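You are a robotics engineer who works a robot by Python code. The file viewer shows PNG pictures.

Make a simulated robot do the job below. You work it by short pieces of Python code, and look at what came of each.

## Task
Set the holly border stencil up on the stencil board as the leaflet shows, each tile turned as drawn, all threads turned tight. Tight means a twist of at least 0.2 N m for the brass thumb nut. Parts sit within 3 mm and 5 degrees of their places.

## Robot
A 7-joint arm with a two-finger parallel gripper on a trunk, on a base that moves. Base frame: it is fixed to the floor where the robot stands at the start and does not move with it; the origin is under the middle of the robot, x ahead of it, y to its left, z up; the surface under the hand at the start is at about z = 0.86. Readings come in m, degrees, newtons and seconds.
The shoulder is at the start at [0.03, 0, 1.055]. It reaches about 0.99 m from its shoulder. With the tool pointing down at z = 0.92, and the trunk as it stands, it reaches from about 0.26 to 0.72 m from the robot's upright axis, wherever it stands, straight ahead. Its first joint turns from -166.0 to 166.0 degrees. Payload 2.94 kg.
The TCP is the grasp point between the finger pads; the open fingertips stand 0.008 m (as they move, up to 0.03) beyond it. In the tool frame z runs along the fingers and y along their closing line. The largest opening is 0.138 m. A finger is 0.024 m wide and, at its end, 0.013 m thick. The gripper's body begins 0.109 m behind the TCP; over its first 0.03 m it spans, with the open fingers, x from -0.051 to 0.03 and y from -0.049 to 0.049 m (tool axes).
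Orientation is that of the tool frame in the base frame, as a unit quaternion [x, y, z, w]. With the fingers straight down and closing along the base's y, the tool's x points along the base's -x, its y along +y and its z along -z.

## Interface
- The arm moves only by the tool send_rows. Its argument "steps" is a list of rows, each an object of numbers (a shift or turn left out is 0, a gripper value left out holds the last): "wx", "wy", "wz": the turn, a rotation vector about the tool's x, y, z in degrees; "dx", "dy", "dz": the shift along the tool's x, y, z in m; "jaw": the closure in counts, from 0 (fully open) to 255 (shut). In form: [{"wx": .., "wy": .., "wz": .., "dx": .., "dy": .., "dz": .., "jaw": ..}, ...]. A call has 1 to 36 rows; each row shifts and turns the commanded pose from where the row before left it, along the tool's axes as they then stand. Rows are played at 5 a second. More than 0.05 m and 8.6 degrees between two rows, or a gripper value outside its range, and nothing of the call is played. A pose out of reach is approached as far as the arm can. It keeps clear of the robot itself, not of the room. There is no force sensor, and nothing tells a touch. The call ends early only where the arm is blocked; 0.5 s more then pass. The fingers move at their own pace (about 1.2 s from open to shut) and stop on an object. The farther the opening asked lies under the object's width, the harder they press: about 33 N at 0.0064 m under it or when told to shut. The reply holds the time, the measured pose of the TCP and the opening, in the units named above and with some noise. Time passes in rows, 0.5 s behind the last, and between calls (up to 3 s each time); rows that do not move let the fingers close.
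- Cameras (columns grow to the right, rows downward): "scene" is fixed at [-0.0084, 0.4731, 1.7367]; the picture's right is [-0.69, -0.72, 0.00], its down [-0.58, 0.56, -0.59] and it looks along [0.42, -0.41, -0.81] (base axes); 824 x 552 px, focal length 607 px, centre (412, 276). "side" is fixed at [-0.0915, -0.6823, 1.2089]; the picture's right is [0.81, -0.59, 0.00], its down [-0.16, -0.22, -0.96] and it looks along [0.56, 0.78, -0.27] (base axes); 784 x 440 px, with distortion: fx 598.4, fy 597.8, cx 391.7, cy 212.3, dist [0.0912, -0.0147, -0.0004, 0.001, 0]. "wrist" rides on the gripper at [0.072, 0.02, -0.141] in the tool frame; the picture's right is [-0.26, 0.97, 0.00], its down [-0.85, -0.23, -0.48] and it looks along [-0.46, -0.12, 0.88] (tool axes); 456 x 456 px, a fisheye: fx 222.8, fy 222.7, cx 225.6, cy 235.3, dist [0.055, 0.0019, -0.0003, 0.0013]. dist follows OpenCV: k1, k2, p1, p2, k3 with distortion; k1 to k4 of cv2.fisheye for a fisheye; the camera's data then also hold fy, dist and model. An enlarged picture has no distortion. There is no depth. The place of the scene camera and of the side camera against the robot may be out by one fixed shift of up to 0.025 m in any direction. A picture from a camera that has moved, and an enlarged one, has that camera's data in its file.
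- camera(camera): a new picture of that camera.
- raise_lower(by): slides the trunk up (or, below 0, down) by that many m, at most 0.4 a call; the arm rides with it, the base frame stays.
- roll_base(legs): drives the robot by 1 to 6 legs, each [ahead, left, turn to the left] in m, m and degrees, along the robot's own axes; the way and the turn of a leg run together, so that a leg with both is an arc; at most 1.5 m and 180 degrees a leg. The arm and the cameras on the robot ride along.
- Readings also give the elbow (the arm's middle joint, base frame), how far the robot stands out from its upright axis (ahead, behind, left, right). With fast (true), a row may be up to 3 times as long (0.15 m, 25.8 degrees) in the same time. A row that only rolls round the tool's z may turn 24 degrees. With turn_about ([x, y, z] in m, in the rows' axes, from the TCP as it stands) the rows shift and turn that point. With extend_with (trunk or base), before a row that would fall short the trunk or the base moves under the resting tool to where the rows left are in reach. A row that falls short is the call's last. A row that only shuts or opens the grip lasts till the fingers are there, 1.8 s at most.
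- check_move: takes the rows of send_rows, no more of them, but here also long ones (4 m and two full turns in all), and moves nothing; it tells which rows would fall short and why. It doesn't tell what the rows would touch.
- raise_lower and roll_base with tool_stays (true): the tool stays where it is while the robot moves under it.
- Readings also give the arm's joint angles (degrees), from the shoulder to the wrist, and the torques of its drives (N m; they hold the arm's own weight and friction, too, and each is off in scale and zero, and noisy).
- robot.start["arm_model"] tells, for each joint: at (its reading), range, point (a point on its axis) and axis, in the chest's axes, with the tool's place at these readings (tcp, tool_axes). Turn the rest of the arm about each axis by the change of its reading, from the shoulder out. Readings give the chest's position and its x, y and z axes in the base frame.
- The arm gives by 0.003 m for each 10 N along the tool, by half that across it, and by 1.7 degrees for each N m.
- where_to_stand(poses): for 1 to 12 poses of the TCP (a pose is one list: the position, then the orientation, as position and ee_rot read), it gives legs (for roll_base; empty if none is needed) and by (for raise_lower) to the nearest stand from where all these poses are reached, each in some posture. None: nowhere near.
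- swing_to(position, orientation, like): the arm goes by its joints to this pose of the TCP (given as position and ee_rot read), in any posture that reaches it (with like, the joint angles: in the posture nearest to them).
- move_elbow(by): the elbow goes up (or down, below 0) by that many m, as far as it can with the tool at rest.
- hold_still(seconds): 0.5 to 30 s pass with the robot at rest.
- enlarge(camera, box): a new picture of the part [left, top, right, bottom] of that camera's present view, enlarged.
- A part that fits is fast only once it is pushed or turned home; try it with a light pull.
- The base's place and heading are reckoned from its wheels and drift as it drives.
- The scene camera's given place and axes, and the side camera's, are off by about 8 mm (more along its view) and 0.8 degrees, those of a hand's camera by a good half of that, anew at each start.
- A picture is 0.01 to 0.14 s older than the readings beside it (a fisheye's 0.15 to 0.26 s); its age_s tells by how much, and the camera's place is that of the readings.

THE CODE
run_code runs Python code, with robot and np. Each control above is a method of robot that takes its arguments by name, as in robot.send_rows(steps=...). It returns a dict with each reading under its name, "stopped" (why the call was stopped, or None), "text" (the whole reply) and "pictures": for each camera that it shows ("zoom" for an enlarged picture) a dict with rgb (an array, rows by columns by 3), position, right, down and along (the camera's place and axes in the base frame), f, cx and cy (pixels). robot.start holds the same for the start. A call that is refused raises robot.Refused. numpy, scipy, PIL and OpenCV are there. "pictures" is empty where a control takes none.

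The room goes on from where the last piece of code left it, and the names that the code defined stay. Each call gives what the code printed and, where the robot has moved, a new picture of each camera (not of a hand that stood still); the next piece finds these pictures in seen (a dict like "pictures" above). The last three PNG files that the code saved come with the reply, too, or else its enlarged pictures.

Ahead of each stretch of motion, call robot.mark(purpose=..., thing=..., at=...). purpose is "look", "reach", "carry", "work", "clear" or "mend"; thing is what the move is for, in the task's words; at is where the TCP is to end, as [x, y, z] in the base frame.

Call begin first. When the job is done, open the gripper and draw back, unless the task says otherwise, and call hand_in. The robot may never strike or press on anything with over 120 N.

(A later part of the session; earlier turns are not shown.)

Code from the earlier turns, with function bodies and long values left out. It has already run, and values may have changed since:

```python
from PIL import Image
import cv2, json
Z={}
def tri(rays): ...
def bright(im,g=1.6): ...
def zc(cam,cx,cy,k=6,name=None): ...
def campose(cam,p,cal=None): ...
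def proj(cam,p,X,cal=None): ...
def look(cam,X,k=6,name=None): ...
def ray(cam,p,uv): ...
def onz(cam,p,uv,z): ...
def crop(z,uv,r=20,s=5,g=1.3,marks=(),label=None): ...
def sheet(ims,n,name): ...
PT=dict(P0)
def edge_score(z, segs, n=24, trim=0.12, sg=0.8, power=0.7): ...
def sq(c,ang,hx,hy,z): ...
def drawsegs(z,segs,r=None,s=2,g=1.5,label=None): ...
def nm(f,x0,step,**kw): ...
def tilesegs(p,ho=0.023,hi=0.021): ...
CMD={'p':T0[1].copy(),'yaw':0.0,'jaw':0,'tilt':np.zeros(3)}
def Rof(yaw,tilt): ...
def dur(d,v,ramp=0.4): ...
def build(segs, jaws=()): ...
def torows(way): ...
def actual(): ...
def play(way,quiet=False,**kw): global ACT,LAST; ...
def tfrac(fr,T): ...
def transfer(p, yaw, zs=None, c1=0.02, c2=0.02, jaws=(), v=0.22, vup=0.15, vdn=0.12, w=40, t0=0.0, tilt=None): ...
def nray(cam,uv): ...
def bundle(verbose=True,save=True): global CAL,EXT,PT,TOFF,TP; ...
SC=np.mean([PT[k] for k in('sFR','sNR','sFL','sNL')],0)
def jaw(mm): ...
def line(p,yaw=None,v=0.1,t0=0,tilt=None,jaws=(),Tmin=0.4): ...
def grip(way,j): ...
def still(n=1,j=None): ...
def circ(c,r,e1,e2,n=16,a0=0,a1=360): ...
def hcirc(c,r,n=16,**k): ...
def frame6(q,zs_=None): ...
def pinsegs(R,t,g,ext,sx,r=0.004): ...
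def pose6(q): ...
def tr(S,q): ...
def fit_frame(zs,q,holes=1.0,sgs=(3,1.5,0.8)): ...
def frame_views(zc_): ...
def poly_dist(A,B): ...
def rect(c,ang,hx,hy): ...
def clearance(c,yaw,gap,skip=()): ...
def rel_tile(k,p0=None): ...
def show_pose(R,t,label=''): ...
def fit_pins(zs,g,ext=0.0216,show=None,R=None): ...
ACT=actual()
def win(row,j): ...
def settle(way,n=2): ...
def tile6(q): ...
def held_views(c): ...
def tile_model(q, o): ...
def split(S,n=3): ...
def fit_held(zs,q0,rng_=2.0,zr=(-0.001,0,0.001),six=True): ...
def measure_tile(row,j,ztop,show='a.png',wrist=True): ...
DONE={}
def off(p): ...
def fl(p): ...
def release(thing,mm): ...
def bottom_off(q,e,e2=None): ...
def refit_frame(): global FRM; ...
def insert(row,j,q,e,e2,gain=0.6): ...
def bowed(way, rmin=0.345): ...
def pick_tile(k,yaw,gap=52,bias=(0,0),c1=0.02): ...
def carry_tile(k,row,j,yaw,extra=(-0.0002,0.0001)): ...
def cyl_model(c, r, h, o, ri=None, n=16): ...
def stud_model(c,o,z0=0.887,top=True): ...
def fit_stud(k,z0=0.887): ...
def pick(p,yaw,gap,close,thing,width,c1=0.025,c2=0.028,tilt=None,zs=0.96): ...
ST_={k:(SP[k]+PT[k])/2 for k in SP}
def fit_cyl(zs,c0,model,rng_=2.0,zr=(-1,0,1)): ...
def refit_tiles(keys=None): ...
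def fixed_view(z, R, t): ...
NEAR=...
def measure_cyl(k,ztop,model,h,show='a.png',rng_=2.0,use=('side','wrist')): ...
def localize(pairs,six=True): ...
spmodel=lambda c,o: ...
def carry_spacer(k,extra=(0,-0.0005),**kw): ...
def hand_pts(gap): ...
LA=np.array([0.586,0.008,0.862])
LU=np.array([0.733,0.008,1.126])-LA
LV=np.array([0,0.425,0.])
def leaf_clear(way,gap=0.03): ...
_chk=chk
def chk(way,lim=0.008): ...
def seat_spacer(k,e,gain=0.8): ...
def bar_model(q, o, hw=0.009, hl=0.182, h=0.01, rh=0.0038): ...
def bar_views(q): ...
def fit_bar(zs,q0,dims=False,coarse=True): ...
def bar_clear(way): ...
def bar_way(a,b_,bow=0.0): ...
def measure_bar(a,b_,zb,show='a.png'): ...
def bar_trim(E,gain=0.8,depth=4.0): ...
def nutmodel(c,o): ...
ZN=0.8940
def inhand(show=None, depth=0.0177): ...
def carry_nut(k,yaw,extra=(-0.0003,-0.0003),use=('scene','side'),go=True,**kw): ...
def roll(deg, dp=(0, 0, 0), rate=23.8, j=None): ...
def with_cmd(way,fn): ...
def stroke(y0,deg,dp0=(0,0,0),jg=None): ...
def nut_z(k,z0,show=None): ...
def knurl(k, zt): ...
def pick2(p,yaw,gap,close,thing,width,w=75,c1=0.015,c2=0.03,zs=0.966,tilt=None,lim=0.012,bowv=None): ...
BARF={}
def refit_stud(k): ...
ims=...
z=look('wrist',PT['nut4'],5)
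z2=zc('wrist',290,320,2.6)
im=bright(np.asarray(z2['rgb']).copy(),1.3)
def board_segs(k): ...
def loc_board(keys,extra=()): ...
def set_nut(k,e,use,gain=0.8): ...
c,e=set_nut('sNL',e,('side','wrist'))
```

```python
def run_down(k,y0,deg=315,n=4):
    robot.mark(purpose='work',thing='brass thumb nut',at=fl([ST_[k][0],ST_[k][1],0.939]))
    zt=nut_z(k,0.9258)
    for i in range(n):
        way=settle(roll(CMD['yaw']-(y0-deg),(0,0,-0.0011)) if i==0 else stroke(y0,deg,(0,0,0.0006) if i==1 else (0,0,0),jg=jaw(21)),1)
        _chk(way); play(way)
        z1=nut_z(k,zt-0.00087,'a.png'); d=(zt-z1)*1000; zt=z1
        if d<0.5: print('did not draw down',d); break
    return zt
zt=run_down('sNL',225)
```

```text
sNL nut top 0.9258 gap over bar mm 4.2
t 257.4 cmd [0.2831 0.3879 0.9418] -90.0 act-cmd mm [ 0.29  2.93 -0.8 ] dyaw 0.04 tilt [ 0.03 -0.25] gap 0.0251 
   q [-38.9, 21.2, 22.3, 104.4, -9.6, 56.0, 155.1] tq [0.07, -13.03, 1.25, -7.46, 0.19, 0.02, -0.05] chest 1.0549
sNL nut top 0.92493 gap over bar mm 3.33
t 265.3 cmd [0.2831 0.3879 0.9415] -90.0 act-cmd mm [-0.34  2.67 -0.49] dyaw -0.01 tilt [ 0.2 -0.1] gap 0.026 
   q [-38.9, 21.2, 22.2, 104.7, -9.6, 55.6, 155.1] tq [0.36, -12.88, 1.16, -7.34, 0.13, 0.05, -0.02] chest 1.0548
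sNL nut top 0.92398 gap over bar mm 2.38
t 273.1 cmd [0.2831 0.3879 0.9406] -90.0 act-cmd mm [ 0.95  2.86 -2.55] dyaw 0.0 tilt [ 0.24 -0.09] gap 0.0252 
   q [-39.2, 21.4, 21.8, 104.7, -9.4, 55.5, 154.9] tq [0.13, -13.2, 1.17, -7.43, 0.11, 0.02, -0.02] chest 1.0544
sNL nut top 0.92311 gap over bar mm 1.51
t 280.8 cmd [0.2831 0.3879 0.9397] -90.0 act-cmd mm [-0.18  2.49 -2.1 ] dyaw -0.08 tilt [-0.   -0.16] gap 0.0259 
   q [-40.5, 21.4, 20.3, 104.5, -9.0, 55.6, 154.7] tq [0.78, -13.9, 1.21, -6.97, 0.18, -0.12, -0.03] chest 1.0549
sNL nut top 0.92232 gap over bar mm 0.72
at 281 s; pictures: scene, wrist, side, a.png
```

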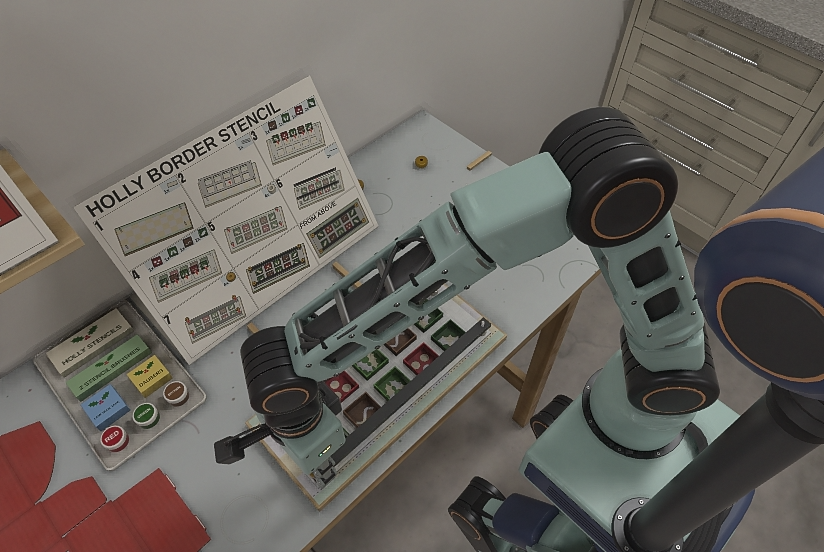

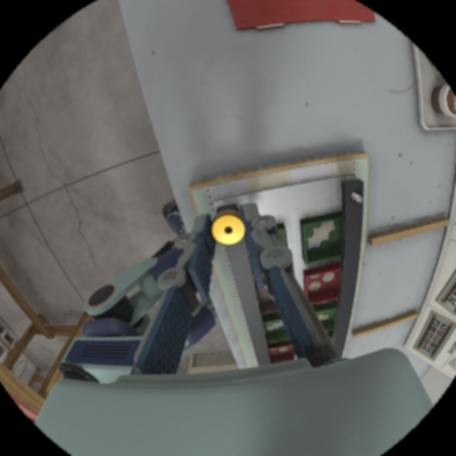

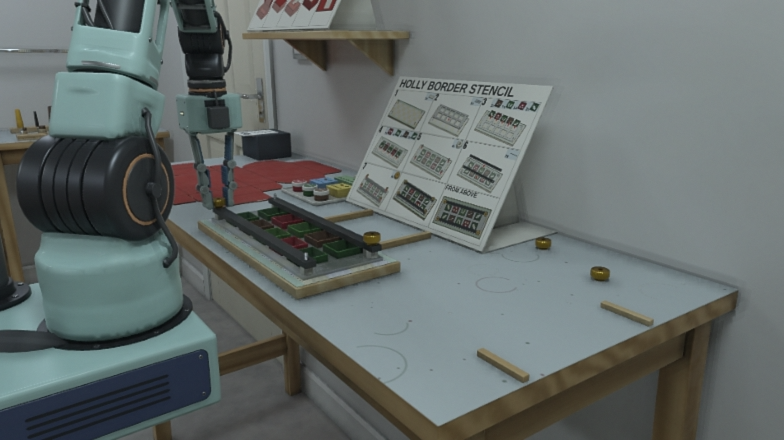

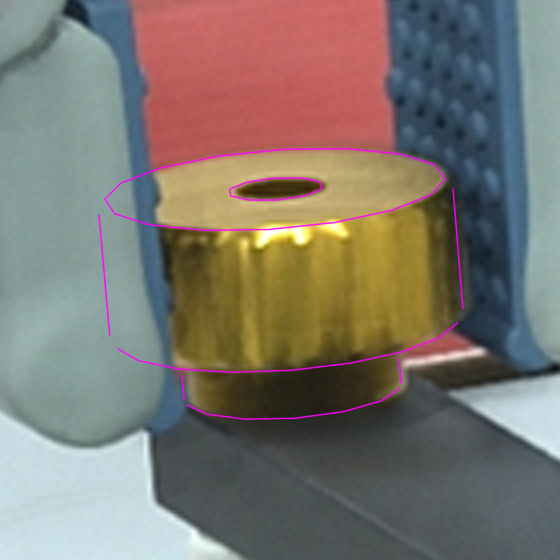

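```python
def tighten(k,y0,deg=300,steps=9,st=4):
    way=stroke(y0,deg,jg=255); _chk(way); r=play(way); K=[knurl(k,0.9215)]; T=[r['joint torques'][6]]
    for i in range(steps):
        if T[-1]>=0.25 and i>0: break
        r=play(roll(st),quiet=True); T.append(r['joint torques'][6])
        print(round(CMD['yaw'],1),'torque',T[-1],'lag',round(ACT[1]-CMD['yaw'],2),'gap',r['finger_gap'],'j7',r['joint angles'][6]); K.append(knurl(k,0.9215))
    nut_z(k,0.9216); Image.fromarray(cv2.resize(np.concatenate(K),None,fx=2,fy=1.5)).save('a.png'); return T
T=tighten('sNL',240)
```

```text
t 288.4 cmd [0.2831 0.3879 0.9389] -60.0 act-cmd mm [-0.8   1.76 -2.7 ] dyaw 0.45 tilt [0.12 0.11] gap 0.0259 
   q [-33.8, 22.7, 28.5, 104.6, -12.7, 55.8, 127.2] tq [0.51, -13.63, 2.09, -7.37, 0.34, -0.17, 0.18] chest 1.0547
-64.0 torque 0.06 lag -0.04 gap 0.0254 j7 131.5
-68.0 torque 0.01 lag 0.36 gap 0.0254 j7 134.8
-72.0 torque 0.0 lag 0.36 gap 0.0251 j7 138.3
-76.0 torque 0.1 lag 0.35 gap 0.0251 j7 142.1
-80.0 torque 0.19 lag 0.49 gap 0.0255 j7 145.5
-84.0 torque 0.24 lag 0.59 gap 0.0255 j7 149.0
-88.0 torque 0.22 lag 0.54 gap 0.0261 j7 152.8
-92.0 torque 0.07 lag 0.2 gap 0.0261 j7 156.7
-96.0 torque 0.03 lag 0.02 gap 0.0255 j7 160.6
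sNL nut top 0.92172 gap over bar mm 0.12
at 294 s; pictures: scene, wrist, side, a.png
```

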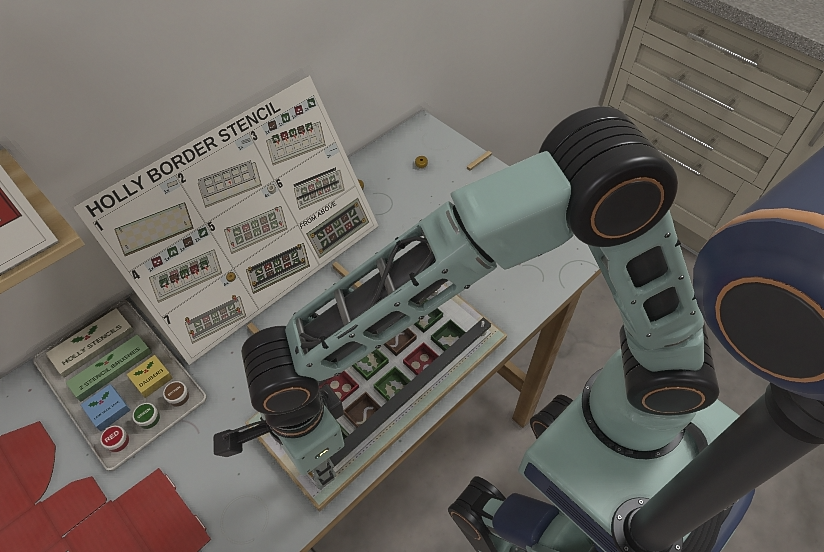

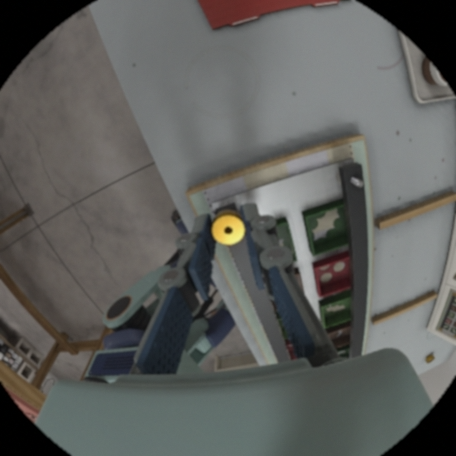

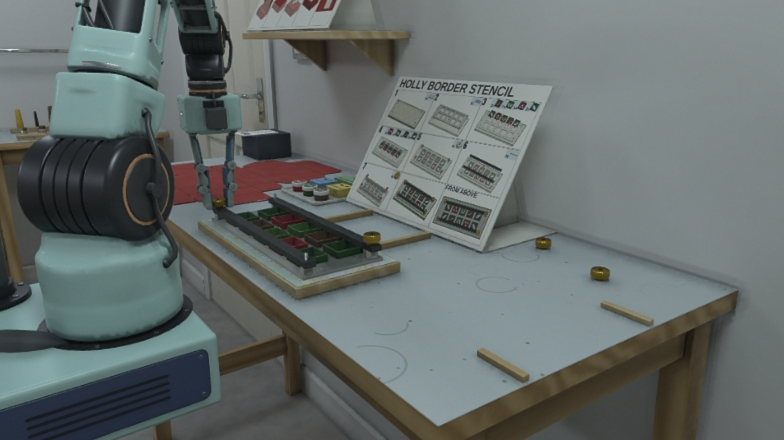

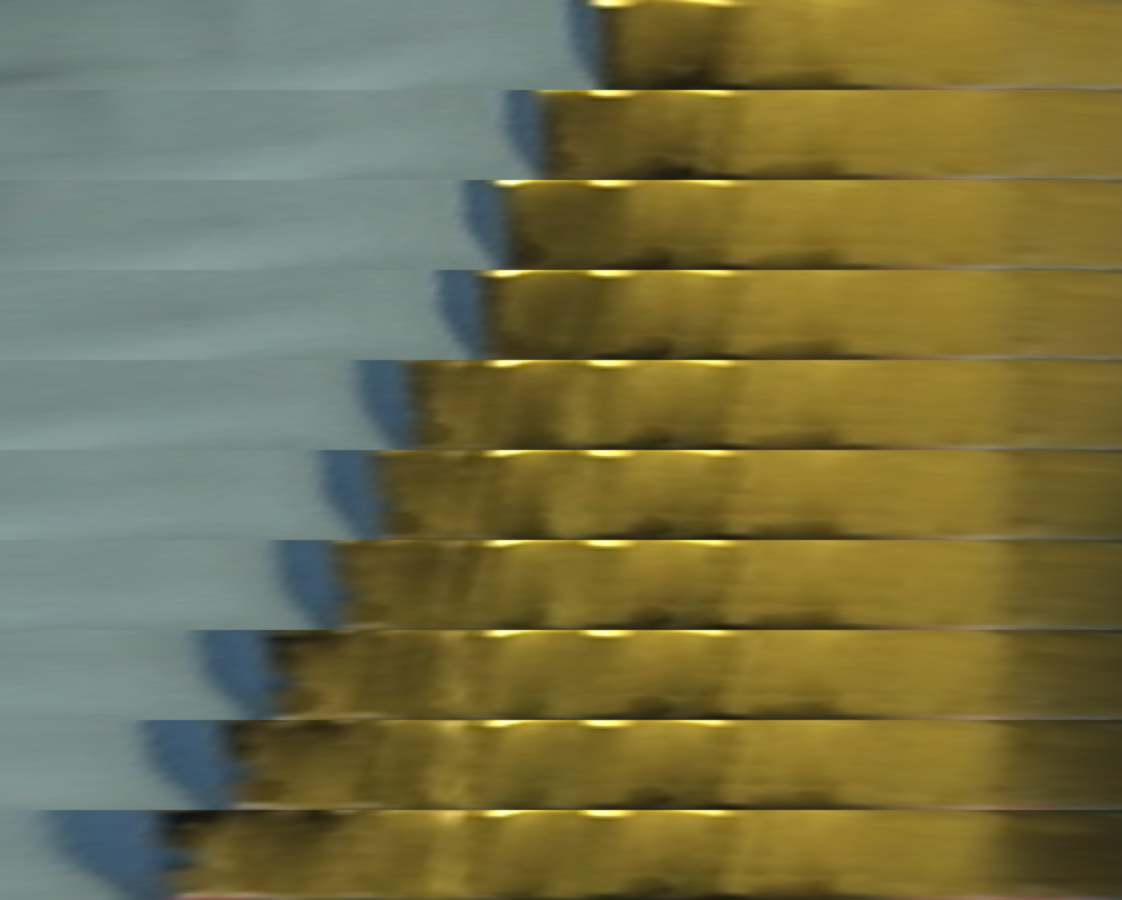

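```python
release('brass thumb nut',35)
pick2(np.r_[PT['nut3'][:2]+[-0.0003,-0.0002],ZN],60,35,21,'brass thumb nut',0.0256,w=41)
print(inhand())
ims=[]
for k in('sNR','sFL'): ims+=refit_stud(k)
sheet(ims,4,'b.png')
BARF['near'],E=measure_bar('sNR','sNL',0.8956,'b.png')
c,e=carry_nut('sFL',220,extra=(-0.0006,0.0),use=('side','wrist'))
print(inhand())
```

```text
t 300.9 cmd [ 0.6472 -0.1739  0.8936] 60.0 act-cmd mm [ 1.03  0.52 -2.98] dyaw -0.06 tilt [-0.    0.09] gap 0.0259 
   q [27.9, 53.2, 25.0, 59.8, -20.9, 71.0, -65.0] tq [0.31, -20.93, 3.06, -7.63, 0.1, 0.01, -0.08] chest 1.0553
(array([-1.9888, -0.0936, 17.6983]), array([-1.8489, -0.0553, 17.4146]))
sNR moved mm [-0.0566  0.2216]
sFL moved mm [0.588  0.0041]
[ 0.2841  0.2189  0.9058 90.0307  0.1217  0.0001] 465 
 right hole [  0.42  -0.42 -19.45] left hole [  0.69   0.11 -18.73]
leaflet clearance mm 22.4
t 306.6 cmd [0.3963 0.3878 0.9506] 220.0 act-cmd mm [ 0.04  1.75 -3.35] dyaw -0.08 tilt [ 0.28 -0.09] gap 0.0259 
   q [-6.3, 45.5, 64.2, 88.2, -42.1, 72.9, -143.6] tq [0.33, -15.63, 6.81, -6.3, 0.06, -0.04, -0.09] chest 1.054
["joints allow a turn about the tool's z of: [350.0, -40.0]"]
tool true-cmd mm [-0.06  1.61 -1.98] tilt,dyaw [ 0.32 -0.05 -0.  ]
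off mm (x,y, bottom over stud tip) [-0.03 -0.18  2.35] 391
(array([-2.0354, -0.1621, 17.6917]), array([-1.8691, -0.1113, 17.3705]))
at 307 s; pictures: scene, wrist, side, b.png, c.png, a.png
```

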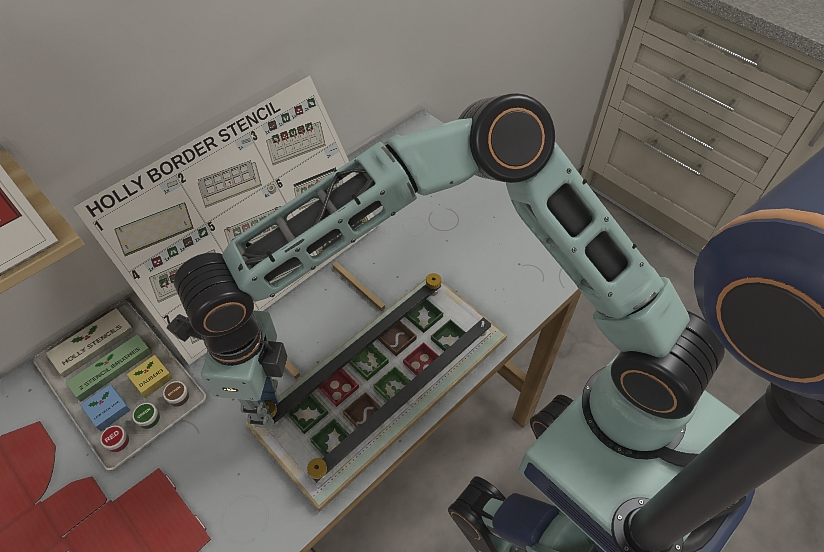

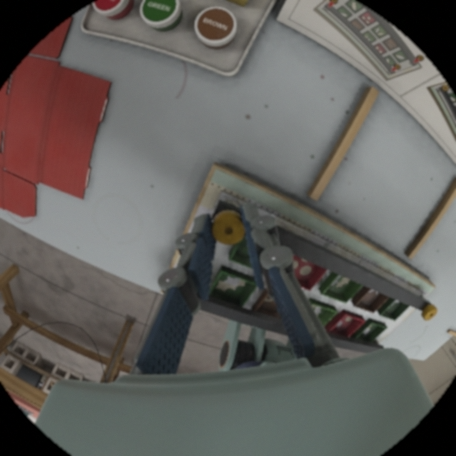

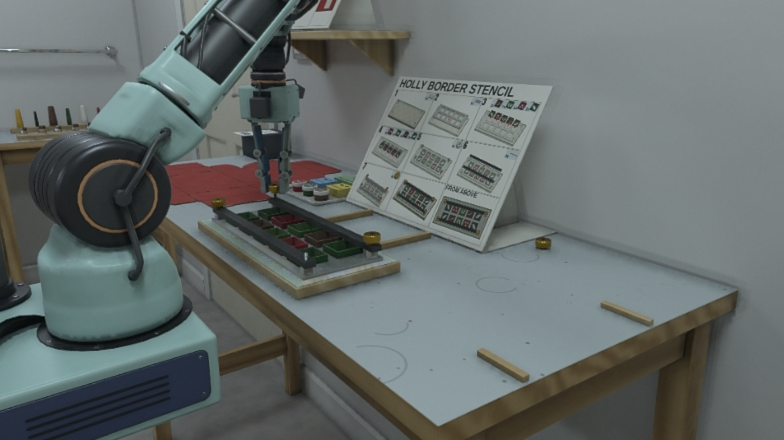

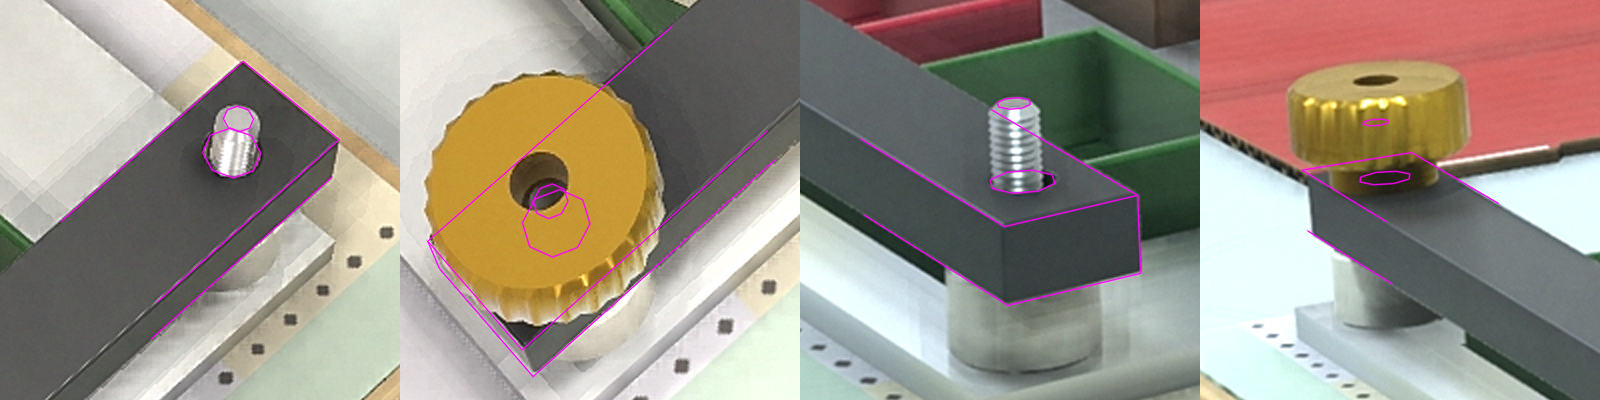

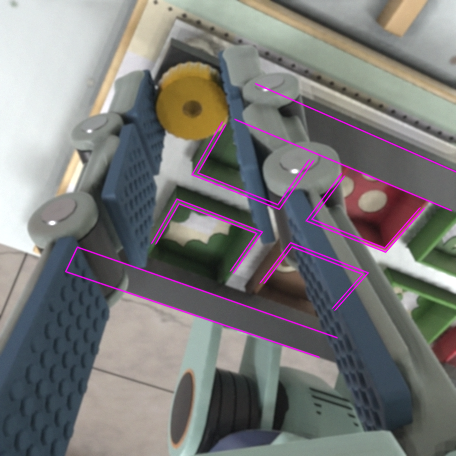

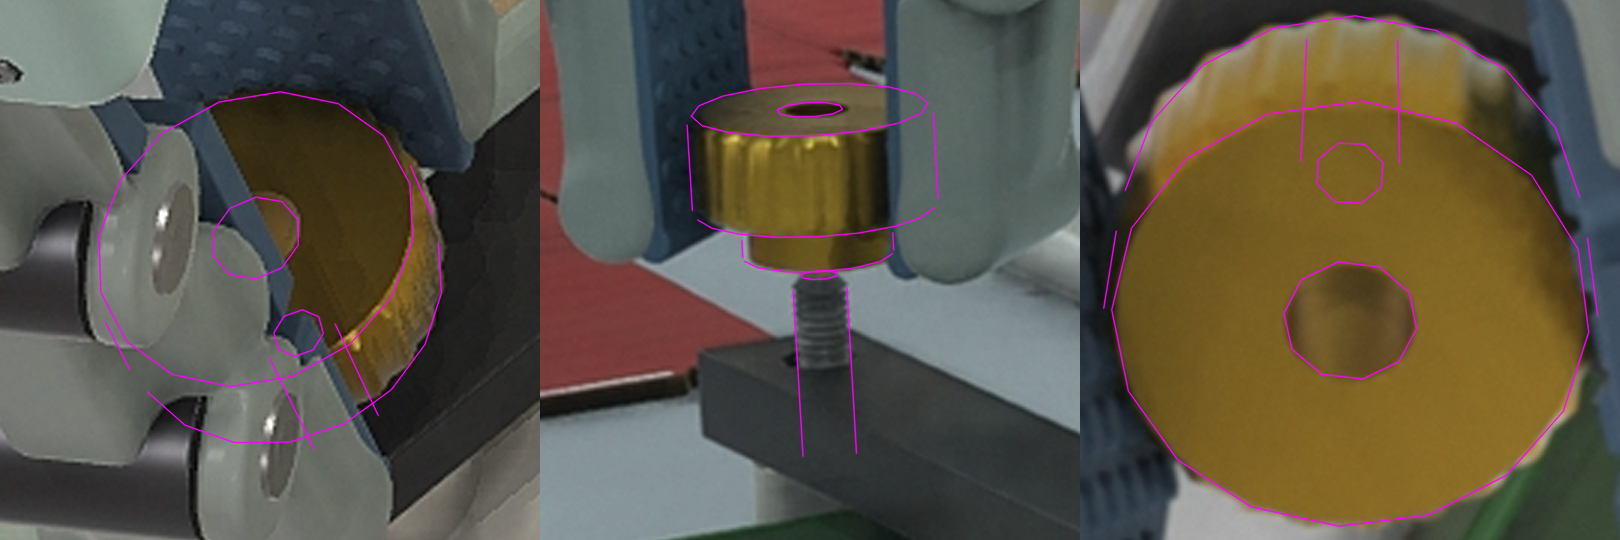

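```python
c,e=measure_cyl('sFL',0.9335,nutmodel,0.016,use=('scene','side'))
c,e=set_nut('sFL',e,('scene','side'))
```

```text
off mm (x,y, bottom over stud tip) [ 0.48 -0.68  2.36] 389
t 308.3 cmd [0.3959 0.3883 0.9423] 220.0 act-cmd mm [ 0.53  1.81 -1.99] dyaw 0.04 tilt [ 0.34 -0.15] gap 0.0259 
   q [-6.6, 46.0, 63.7, 88.7, -42.6, 72.1, -143.2] tq [-0.08, -13.95, 5.77, -5.58, -0.06, -0.22, -0.02] chest 1.0541
off mm (x,y, bottom over stud tip) [ 0.02 -0.19 -5.43] 348
(array([-1.9986, -0.1927, 17.6891]), array([-1.8337, -0.1526, 17.3603]))
at 308 s; pictures: scene, wrist, side, a.png
```

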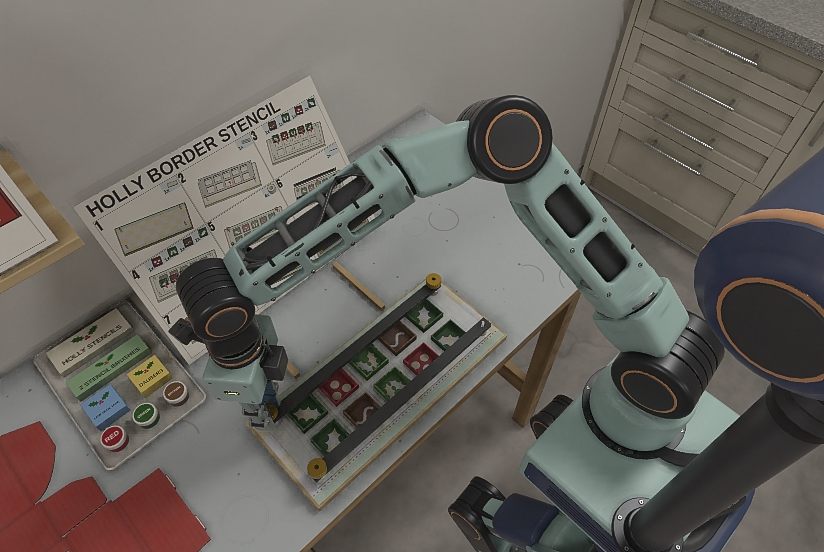

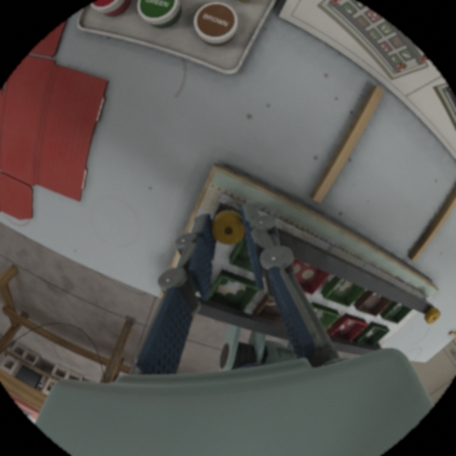

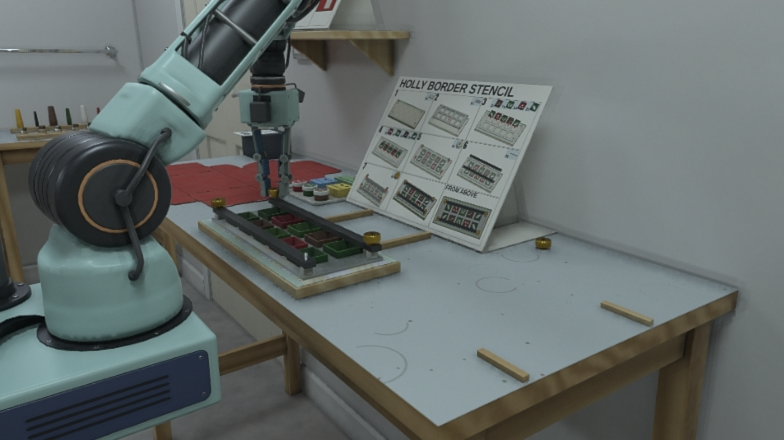

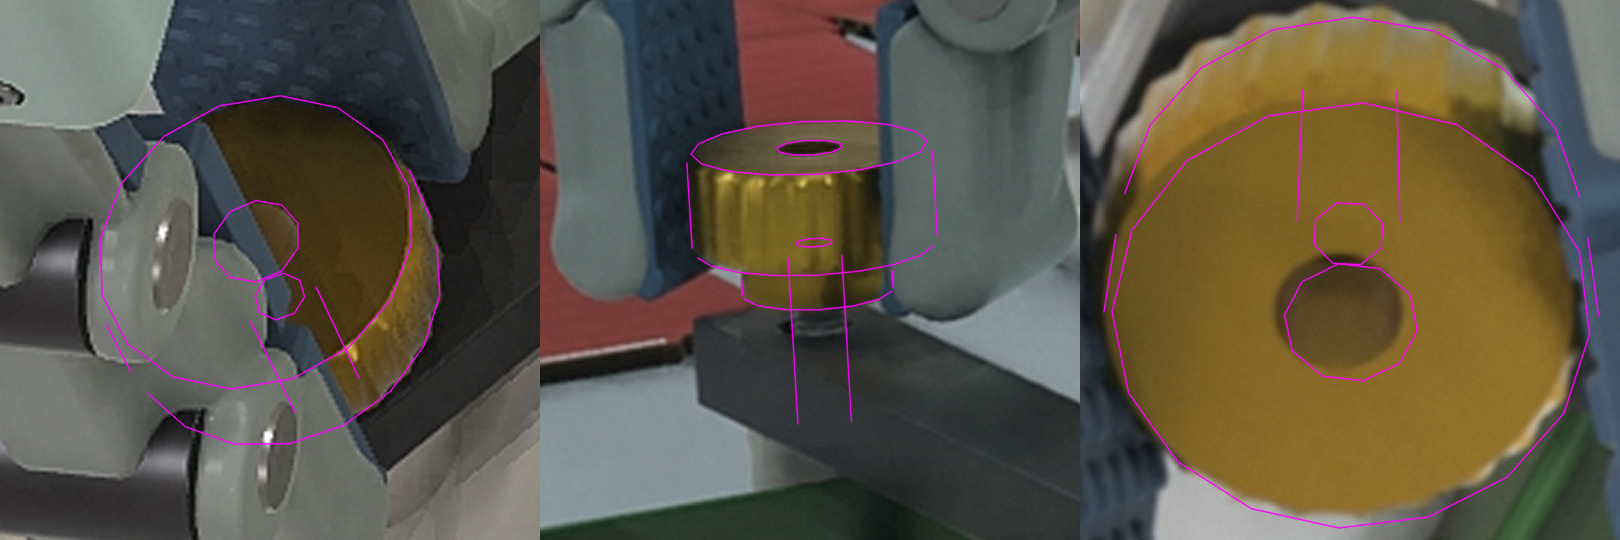

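```python
def run_down(k,y0,deg=315,n=4,ih=(0,0),up=0.0006):
    robot.mark(purpose='work',thing='brass thumb nut',at=fl([ST_[k][0],ST_[k][1],0.939]))
    zt=nut_z(k,0.9258); v=np.r_[np.array(ih)*1e-3,0]; Z3=np.zeros(3); centre=CMD['p']+Rof(CMD['yaw'],Z3)@v
    for i in range(n):
        if i==0:
            plain=settle(roll(CMD['yaw']-(y0-deg),(0,0,-0.0011)),1)
            way=[(w[0]+Rof(CMD['yaw'],Z3)@v-Rof(w[1],Z3)@v,)+tuple(w[1:]) for w in plain]
        else:
            dp=np.r_[(centre-CMD['p'])[:2],up] if i==1 else Z3
            way=settle(stroke(y0,deg,dp,jg=jaw(21)),1); plain=settle(stroke(y0,deg,dp*[0,0,1],jg=jaw(21)),1)
        _chk(way)
        try: play(way)
        except robot.Refused as ex: print('refused',ex); play(plain)
        z1=nut_z(k,zt-0.00087,'a.png'); d=(zt-z1)*1000; zt=z1; print(inhand()[1])
        if d<0.5: print('did not draw down',d); break
    return zt
zt=run_down('sFL',220,ih=(-0.8,0),up=0.0022)
```

```text
sFL nut top 0.92568 gap over bar mm 4.08
t 311.8 cmd [0.3954 0.3886 0.9412] -95.0 act-cmd mm [-1.71  1.53 -2.6 ] dyaw -0.37 tilt [ 0.18 -0.09] gap 0.0255 
   q [-48.9, 30.2, -2.8, 88.7, 1.7, 61.0, 141.0] tq [0.03, -15.39, -0.38, -6.48, 0.15, 0.03, -0.07] chest 1.0554
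sFL nut top 0.92481 gap over bar mm 3.21
[-1.9956 -0.0183 16.3971]
t 319.7 cmd [0.3953 0.3878 0.9426] -95.0 act-cmd mm [-1.94  2.66 -2.97] dyaw -0.19 tilt [0.18 0.03] gap 0.026 
   q [-50.0, 30.1, -4.4, 88.7, 2.6, 61.2, 140.1] tq [0.02, -16.31, -0.61, -7.65, 0.16, -0.12, -0.06] chest 1.0551
sFL nut top 0.92394 gap over bar mm 2.34
[-1.3211 -0.0533 18.3595]
t 327.6 cmd [0.3953 0.3878 0.9417] -95.0 act-cmd mm [-0.52  2.12 -3.74] dyaw -0.07 tilt [ 0.11 -0.04] gap 0.0253 
   q [-50.1, 30.2, -4.5, 88.8, 2.7, 61.0, 139.9] tq [0.07, -16.95, -0.48, -7.53, 0.24, -0.2, -0.06] chest 1.0553
sFL nut top 0.92299 gap over bar mm 1.39
[-0.9952 -0.0797 17.492 ]
t 335.6 cmd [0.3953 0.3878 0.9408] -95.0 act-cmd mm [-0.55  2.61 -4.91] dyaw -0.06 tilt [ 0.15 -0.02] gap 0.026 
   q [-49.5, 30.2, -3.8, 89.0, 2.2, 60.7, 140.1] tq [-0.2, -16.73, -0.07, -7.36, 0.26, -0.07, -0.01] chest 1.0551
sFL nut top 0.92212 gap over bar mm 0.52
[-0.776  -0.0422 17.4615]
at 336 s; pictures: scene, wrist, side, a.png
```

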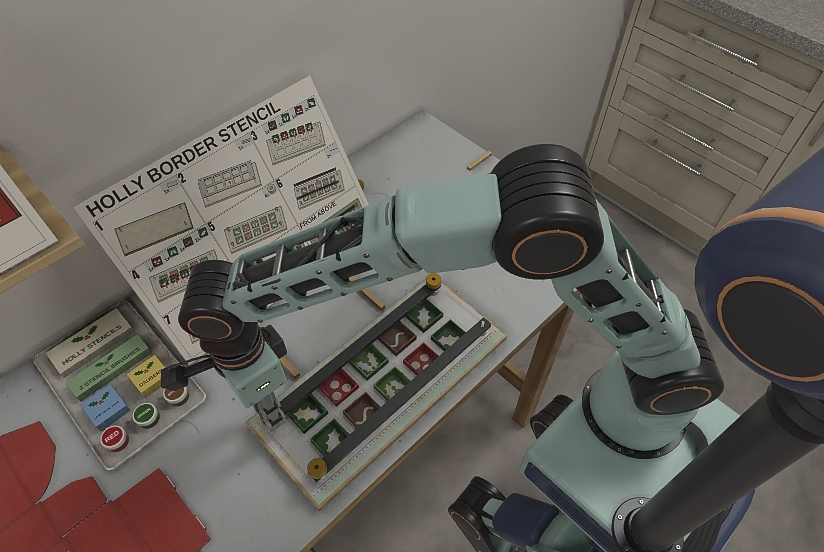

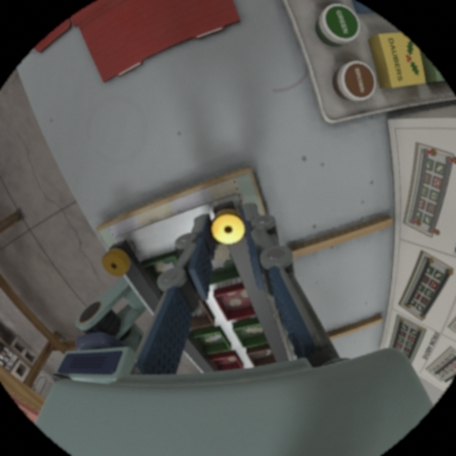

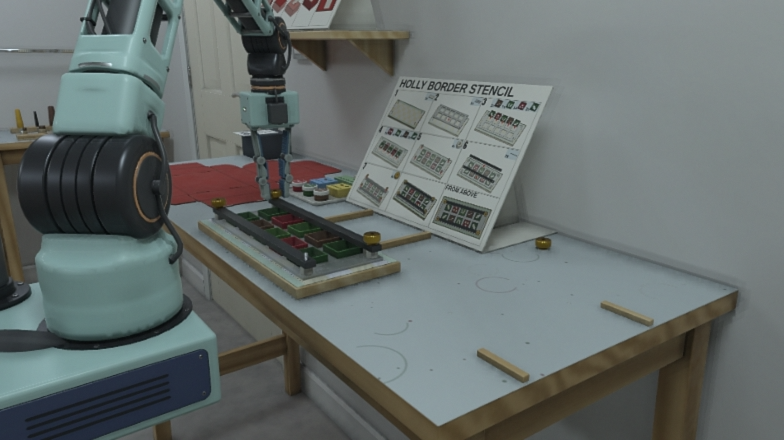

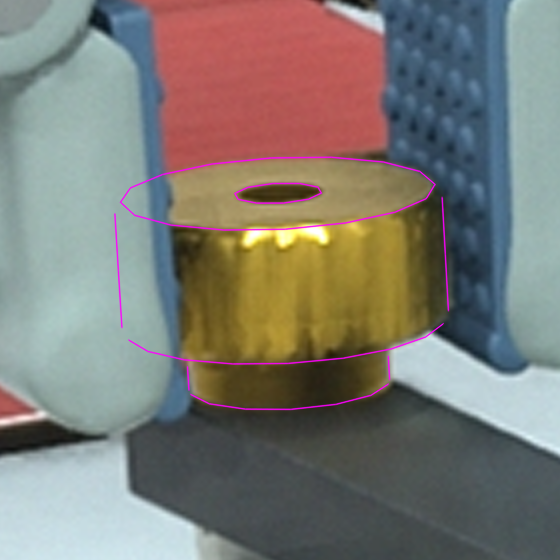

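```python
def tighten(k,y0,deg=300,steps=9,st=4,dp=(0,0,0),thr=0.22):
    way=stroke(y0,deg,dp,jg=255); _chk(way); r=play(way); K=[knurl(k,0.9215)]; T=[r['joint torques'][6]]
    for i in range(steps):
        if T[-1]>=thr and i>0: break
        r=play(roll(st),quiet=True); T.append(r['joint torques'][6])
        print(round(CMD['yaw'],1),'torque',T[-1],'lag',round(ACT[1]-CMD['yaw'],2),'gap',r['finger_gap'],'j7',r['joint angles'][6]); K.append(knurl(k,0.9215))
    nut_z(k,0.9216); Image.fromarray(cv2.resize(np.concatenate(K),None,fx=2,fy=1.5)).save('a.png'); return T
T=tighten('sFL',215,275,dp=(0,0,0.0014))
```

```text
t 343.8 cmd [0.3953 0.3878 0.9415] -60.0 act-cmd mm [-0.63  2.32 -5.41] dyaw -0.3 tilt [ 0.03 -0.24] gap 0.0257 
   q [-44.5, 30.1, 3.4, 89.1, -2.0, 60.6, 108.6] tq [0.45, -19.76, 0.45, -9.07, -0.01, -0.25, -0.15] chest 1.0541
-64.0 torque 0.09 lag 0.16 gap 0.0256 j7 111.8
-68.0 torque 0.24 lag 0.76 gap 0.0256 j7 114.9
sFL nut top 0.92168 gap over bar mm 0.08
at 345 s; pictures: scene, wrist, side, a.png
```

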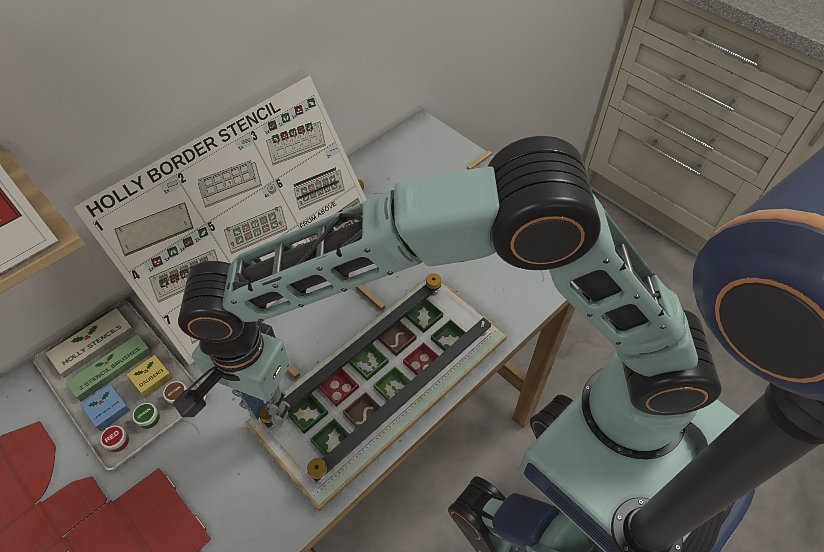

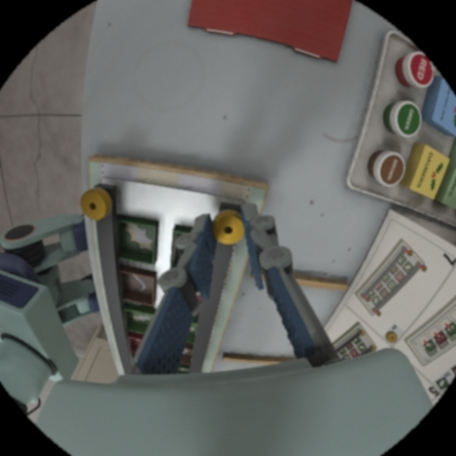

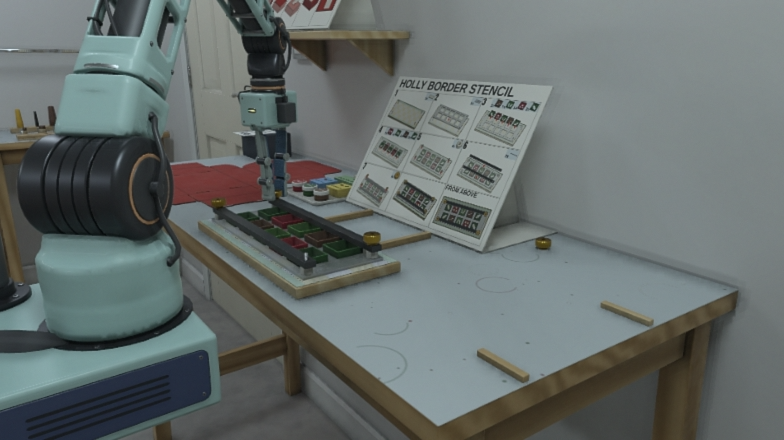

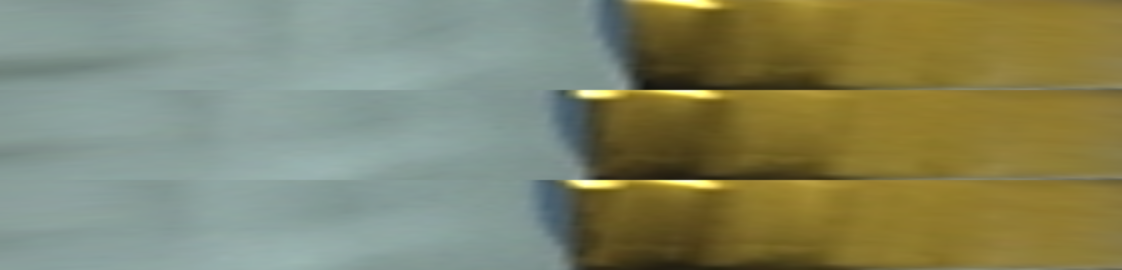

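```python
K=[knurl('sFL',0.9215)]
r=play(roll(3)); K.append(knurl('sFL',0.9215)); Image.fromarray(cv2.resize(np.concatenate(K),None,fx=2,fy=1.5)).save('a.png')
# last nut and leaflet edge from the start views
R0=[ray('wrist',Z['w1'],(393.5,416.5)),ray('side',Z['sd5'],(305.7,78.1))]; print('nut4',tri(R0),onz('wrist',Z['w1'],(393.5,416.5),0.8764))
zA=look('side',[0.733,0.008,1.126],6); zB=look('scene',[0.733,0.008,1.126],6); zC=look('side',[0.6,0.008,0.89],6); zD=look('scene',[0.6,0.008,0.89],6)
sheet([crop(z,proj(z['cam'],z,X),100,2,label='%d %d'%tuple(np.round(proj(z['cam'],z,X)).astype(int)-100),marks=[proj(z['cam'],z,X)]) for z,X in((zA,[0.733,0.008,1.126]),(zB,[0.733,0.008,1.126]),(zC,LA),(zD,LA))],4,'b.png')
for yaw,dy,tl,gap in[(0,0,0,0.035),(0,-0.02,0,0.074),(0,-0.025,0,0.084),(0,-0.012,4,0.058),(0,-0.016,3,0.066),(90,0,15,0.035)]:
    sav=dict(CMD); p=np.array([0.689,-0.032+dy,ZN]); CMD.update(p=p+[0,0,0.06],yaw=yaw,tilt=np.array([tl,0,0.]))
    w=line(p-off(p)); print(yaw,dy,tl,round(leaf_clear(w,gap)*1000,1)); CMD.update(sav)
```

```text
t 345.8 cmd [0.3953 0.3878 0.9415] -71.0 act-cmd mm [-0.94  2.77 -4.8 ] dyaw 0.67 tilt [ 0.29 -0.2 ] gap 0.0256 
   q [-46.0, 29.9, 1.2, 89.2, -0.7, 60.5, 117.8] tq [0.32, -20.49, -0.29, -9.72, 0.36, 0.42, 0.35] chest 1.0541
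nut4 (array([ 0.6887, -0.0305,  0.8755]), [np.float64(0.0015934108198514204), np.float64(0.001593410819851279)]) [ 0.6862 -0.0293  0.8764]
0 0 0 0.2
0 -0.02 0 7.7
0 -0.025 0 11.3
0 -0.012 4 9.7
0 -0.016 3 9.9
90 0 15 12.2
at 346 s; pictures: scene, wrist, side, a.png, b.png
```

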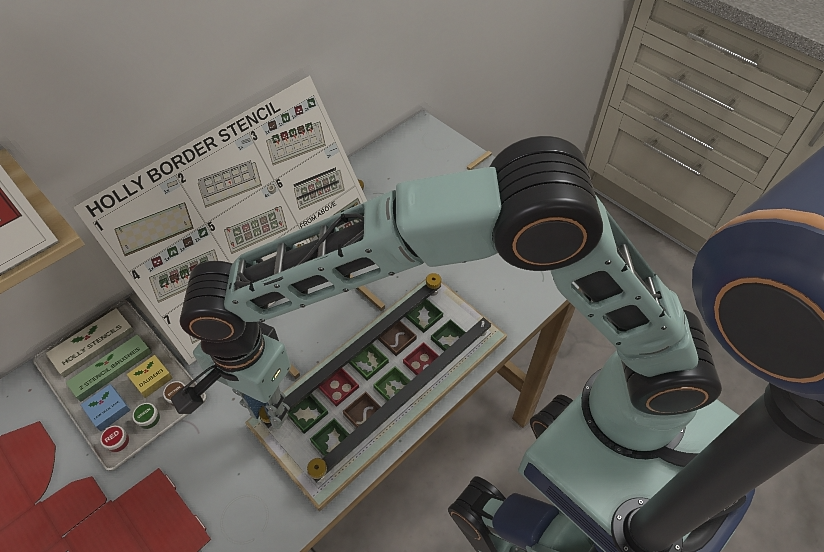

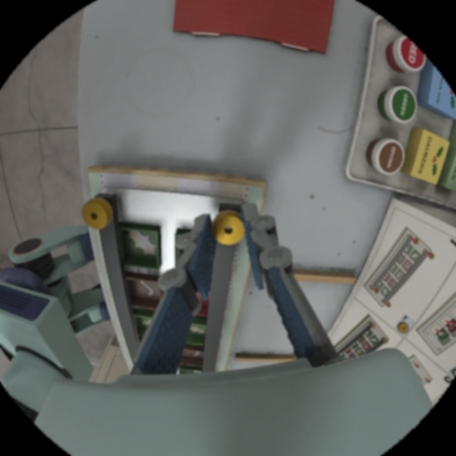

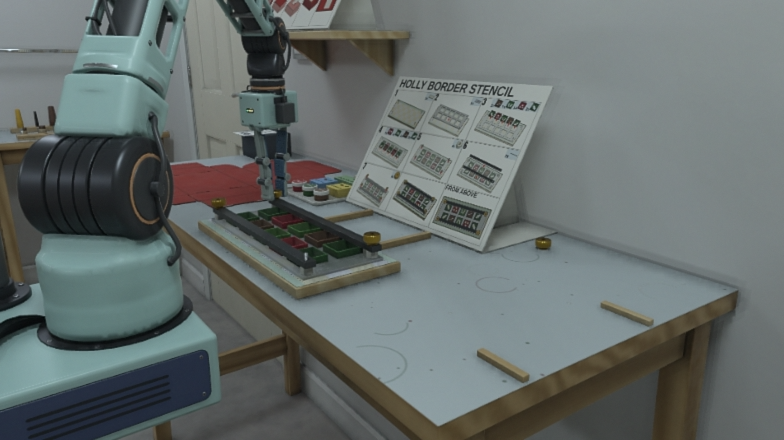

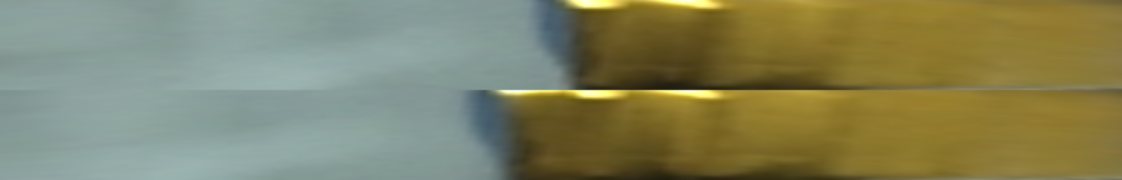

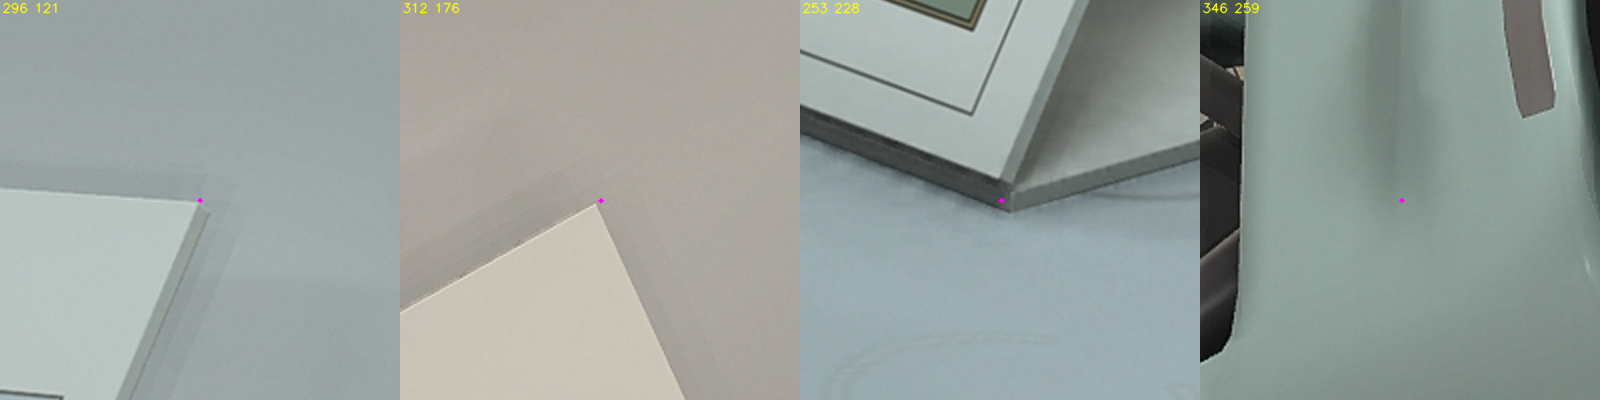

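```python
def hand_pts2(gap):
    P=list(hand_pts(gap)); h=gap/2
    for sy in(-1,1):
        for x in(-0.013,0.013):
            for f in np.linspace(0,1,8):
                P.append((x,sy*((h+0.023)*(1-f)+0.045*f),-0.047-0.058*f)); P.append((x,sy*(h+0.023),0.0-0.05*f)); P.append((x,sy*(h+0.013),0.03*f))
        for x in np.linspace(-0.032,0.032,9):
            for z in np.linspace(-0.109,-0.19,10): P.append((x,sy*0.05,z))
    return np.array(P)
LA=np.array([0.586,0.006,0.862]); LU=np.array([0.733,0.008,1.126])-LA
def leaf_clear(way,gap=None,verbose=False):
    best=1; prev=(CMD['p'],CMD['yaw'],CMD['tilt']); out=[]
    for P,Y,TL,J in way:
        H=hand_pts2(gap or max(0.026,0.138*(1-J/255))); b=1
        for f in np.linspace(0,1,6):
            p=prev[0]+f*(P-prev[0]); X=H@Rof(prev[1]+f*(Y-prev[1]),prev[2]+f*(TL-prev[2])).T+p+off(p)
            u=np.clip((X-LA)@LU/(LU@LU),0,1); v=np.clip((X-LA)@LV/(LV@LV),0,1)
            b=min(b,np.linalg.norm(X-LA-u[:,None]*LU-v[:,None]*LV,axis=1).min())
        prev=(P,Y,TL); out.append(b)
    if verbose: print(np.round(np.array(out)*1000))
    return min(out)
release('brass thumb nut',35)
N4=np.array([0.689,-0.0315]); G4=np.r_[N4+[0,-0.026],0.920]; g=G4-off(G4); a=CMD['p'].copy()
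via=np.array([0.56,-0.082])
segs=[([0,0,0.97-a[2]],0,0,0.6),(np.r_[via-a[:2],0],0-CMD['yaw'],0.3,2.9),([g[0]-via[0],0,0],0,2.65,1.3),([0,g[1]-via[1],0],0,3.6,0.9),([0,0,g[2]-0.97],0,3.2,1.3)]
way=build(segs,[(3.75,jaw(86))])
print(np.array([list(w[0])+[w[1],w[3]] for w in way])); print(leaf_clear(way,verbose=True)); _chk(way)
print(max(np.linalg.norm([r.get(k,0) for k in('dx','dy','dz')]) for r in torows(way)))
```

```text
[[  0.3953   0.3878   0.947  -71.     190.3   ]
 [  0.3957   0.3869   0.9644 -70.8584 190.3   ]
 [  0.4022   0.3681   0.97   -68.0184 190.3   ]
 [  0.4151   0.3314   0.97   -62.48   190.3   ]
 [  0.4283   0.2938   0.97   -56.8    190.3   ]
 [  0.4414   0.2563   0.97   -51.12   190.3   ]
 [  0.4546   0.2187   0.97   -45.44   190.3   ]
 [  0.4678   0.1811   0.97   -39.76   190.3   ]
 [  0.481    0.1435   0.97   -34.08   190.3   ]
 [  0.4941   0.1059   0.97   -28.4    190.3   ]
 [  0.5073   0.0683   0.97   -22.72   190.3   ]
 [  0.5205   0.0308   0.97   -17.04   190.3   ]
 [  0.5337  -0.0068   0.97   -11.36   190.3   ]
 [  0.5491  -0.0444   0.97    -5.68   190.3   ]
 [  0.5791  -0.0752   0.97    -1.032  190.3   ]
 [  0.6099  -0.082    0.97     0.     190.3   ]
 [  0.6385  -0.082    0.968    0.     190.3   ]
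 [  0.6669  -0.082    0.9588   0.     190.3   ]
 [  0.6861  -0.0804   0.9476   0.      96.1   ]
 [  0.6884  -0.0731   0.9364   0.      96.1   ]
 [  0.6884  -0.0645   0.9255   0.      96.1   ]
 [  0.6884  -0.06     0.9199   0.      96.1   ]
 [  0.6884  -0.0598   0.9196   0.      96.1   ]]
[166. 168. 171. 159. 148. 137. 126. 116. 106.  96.  86.  76.  67.  59.  56.  50.  46.  38.  20.  21.  17.  15.  15.]
0.015028505514319402
0.04293752196866978
at 348 s; pictures: scene, wrist, side
```

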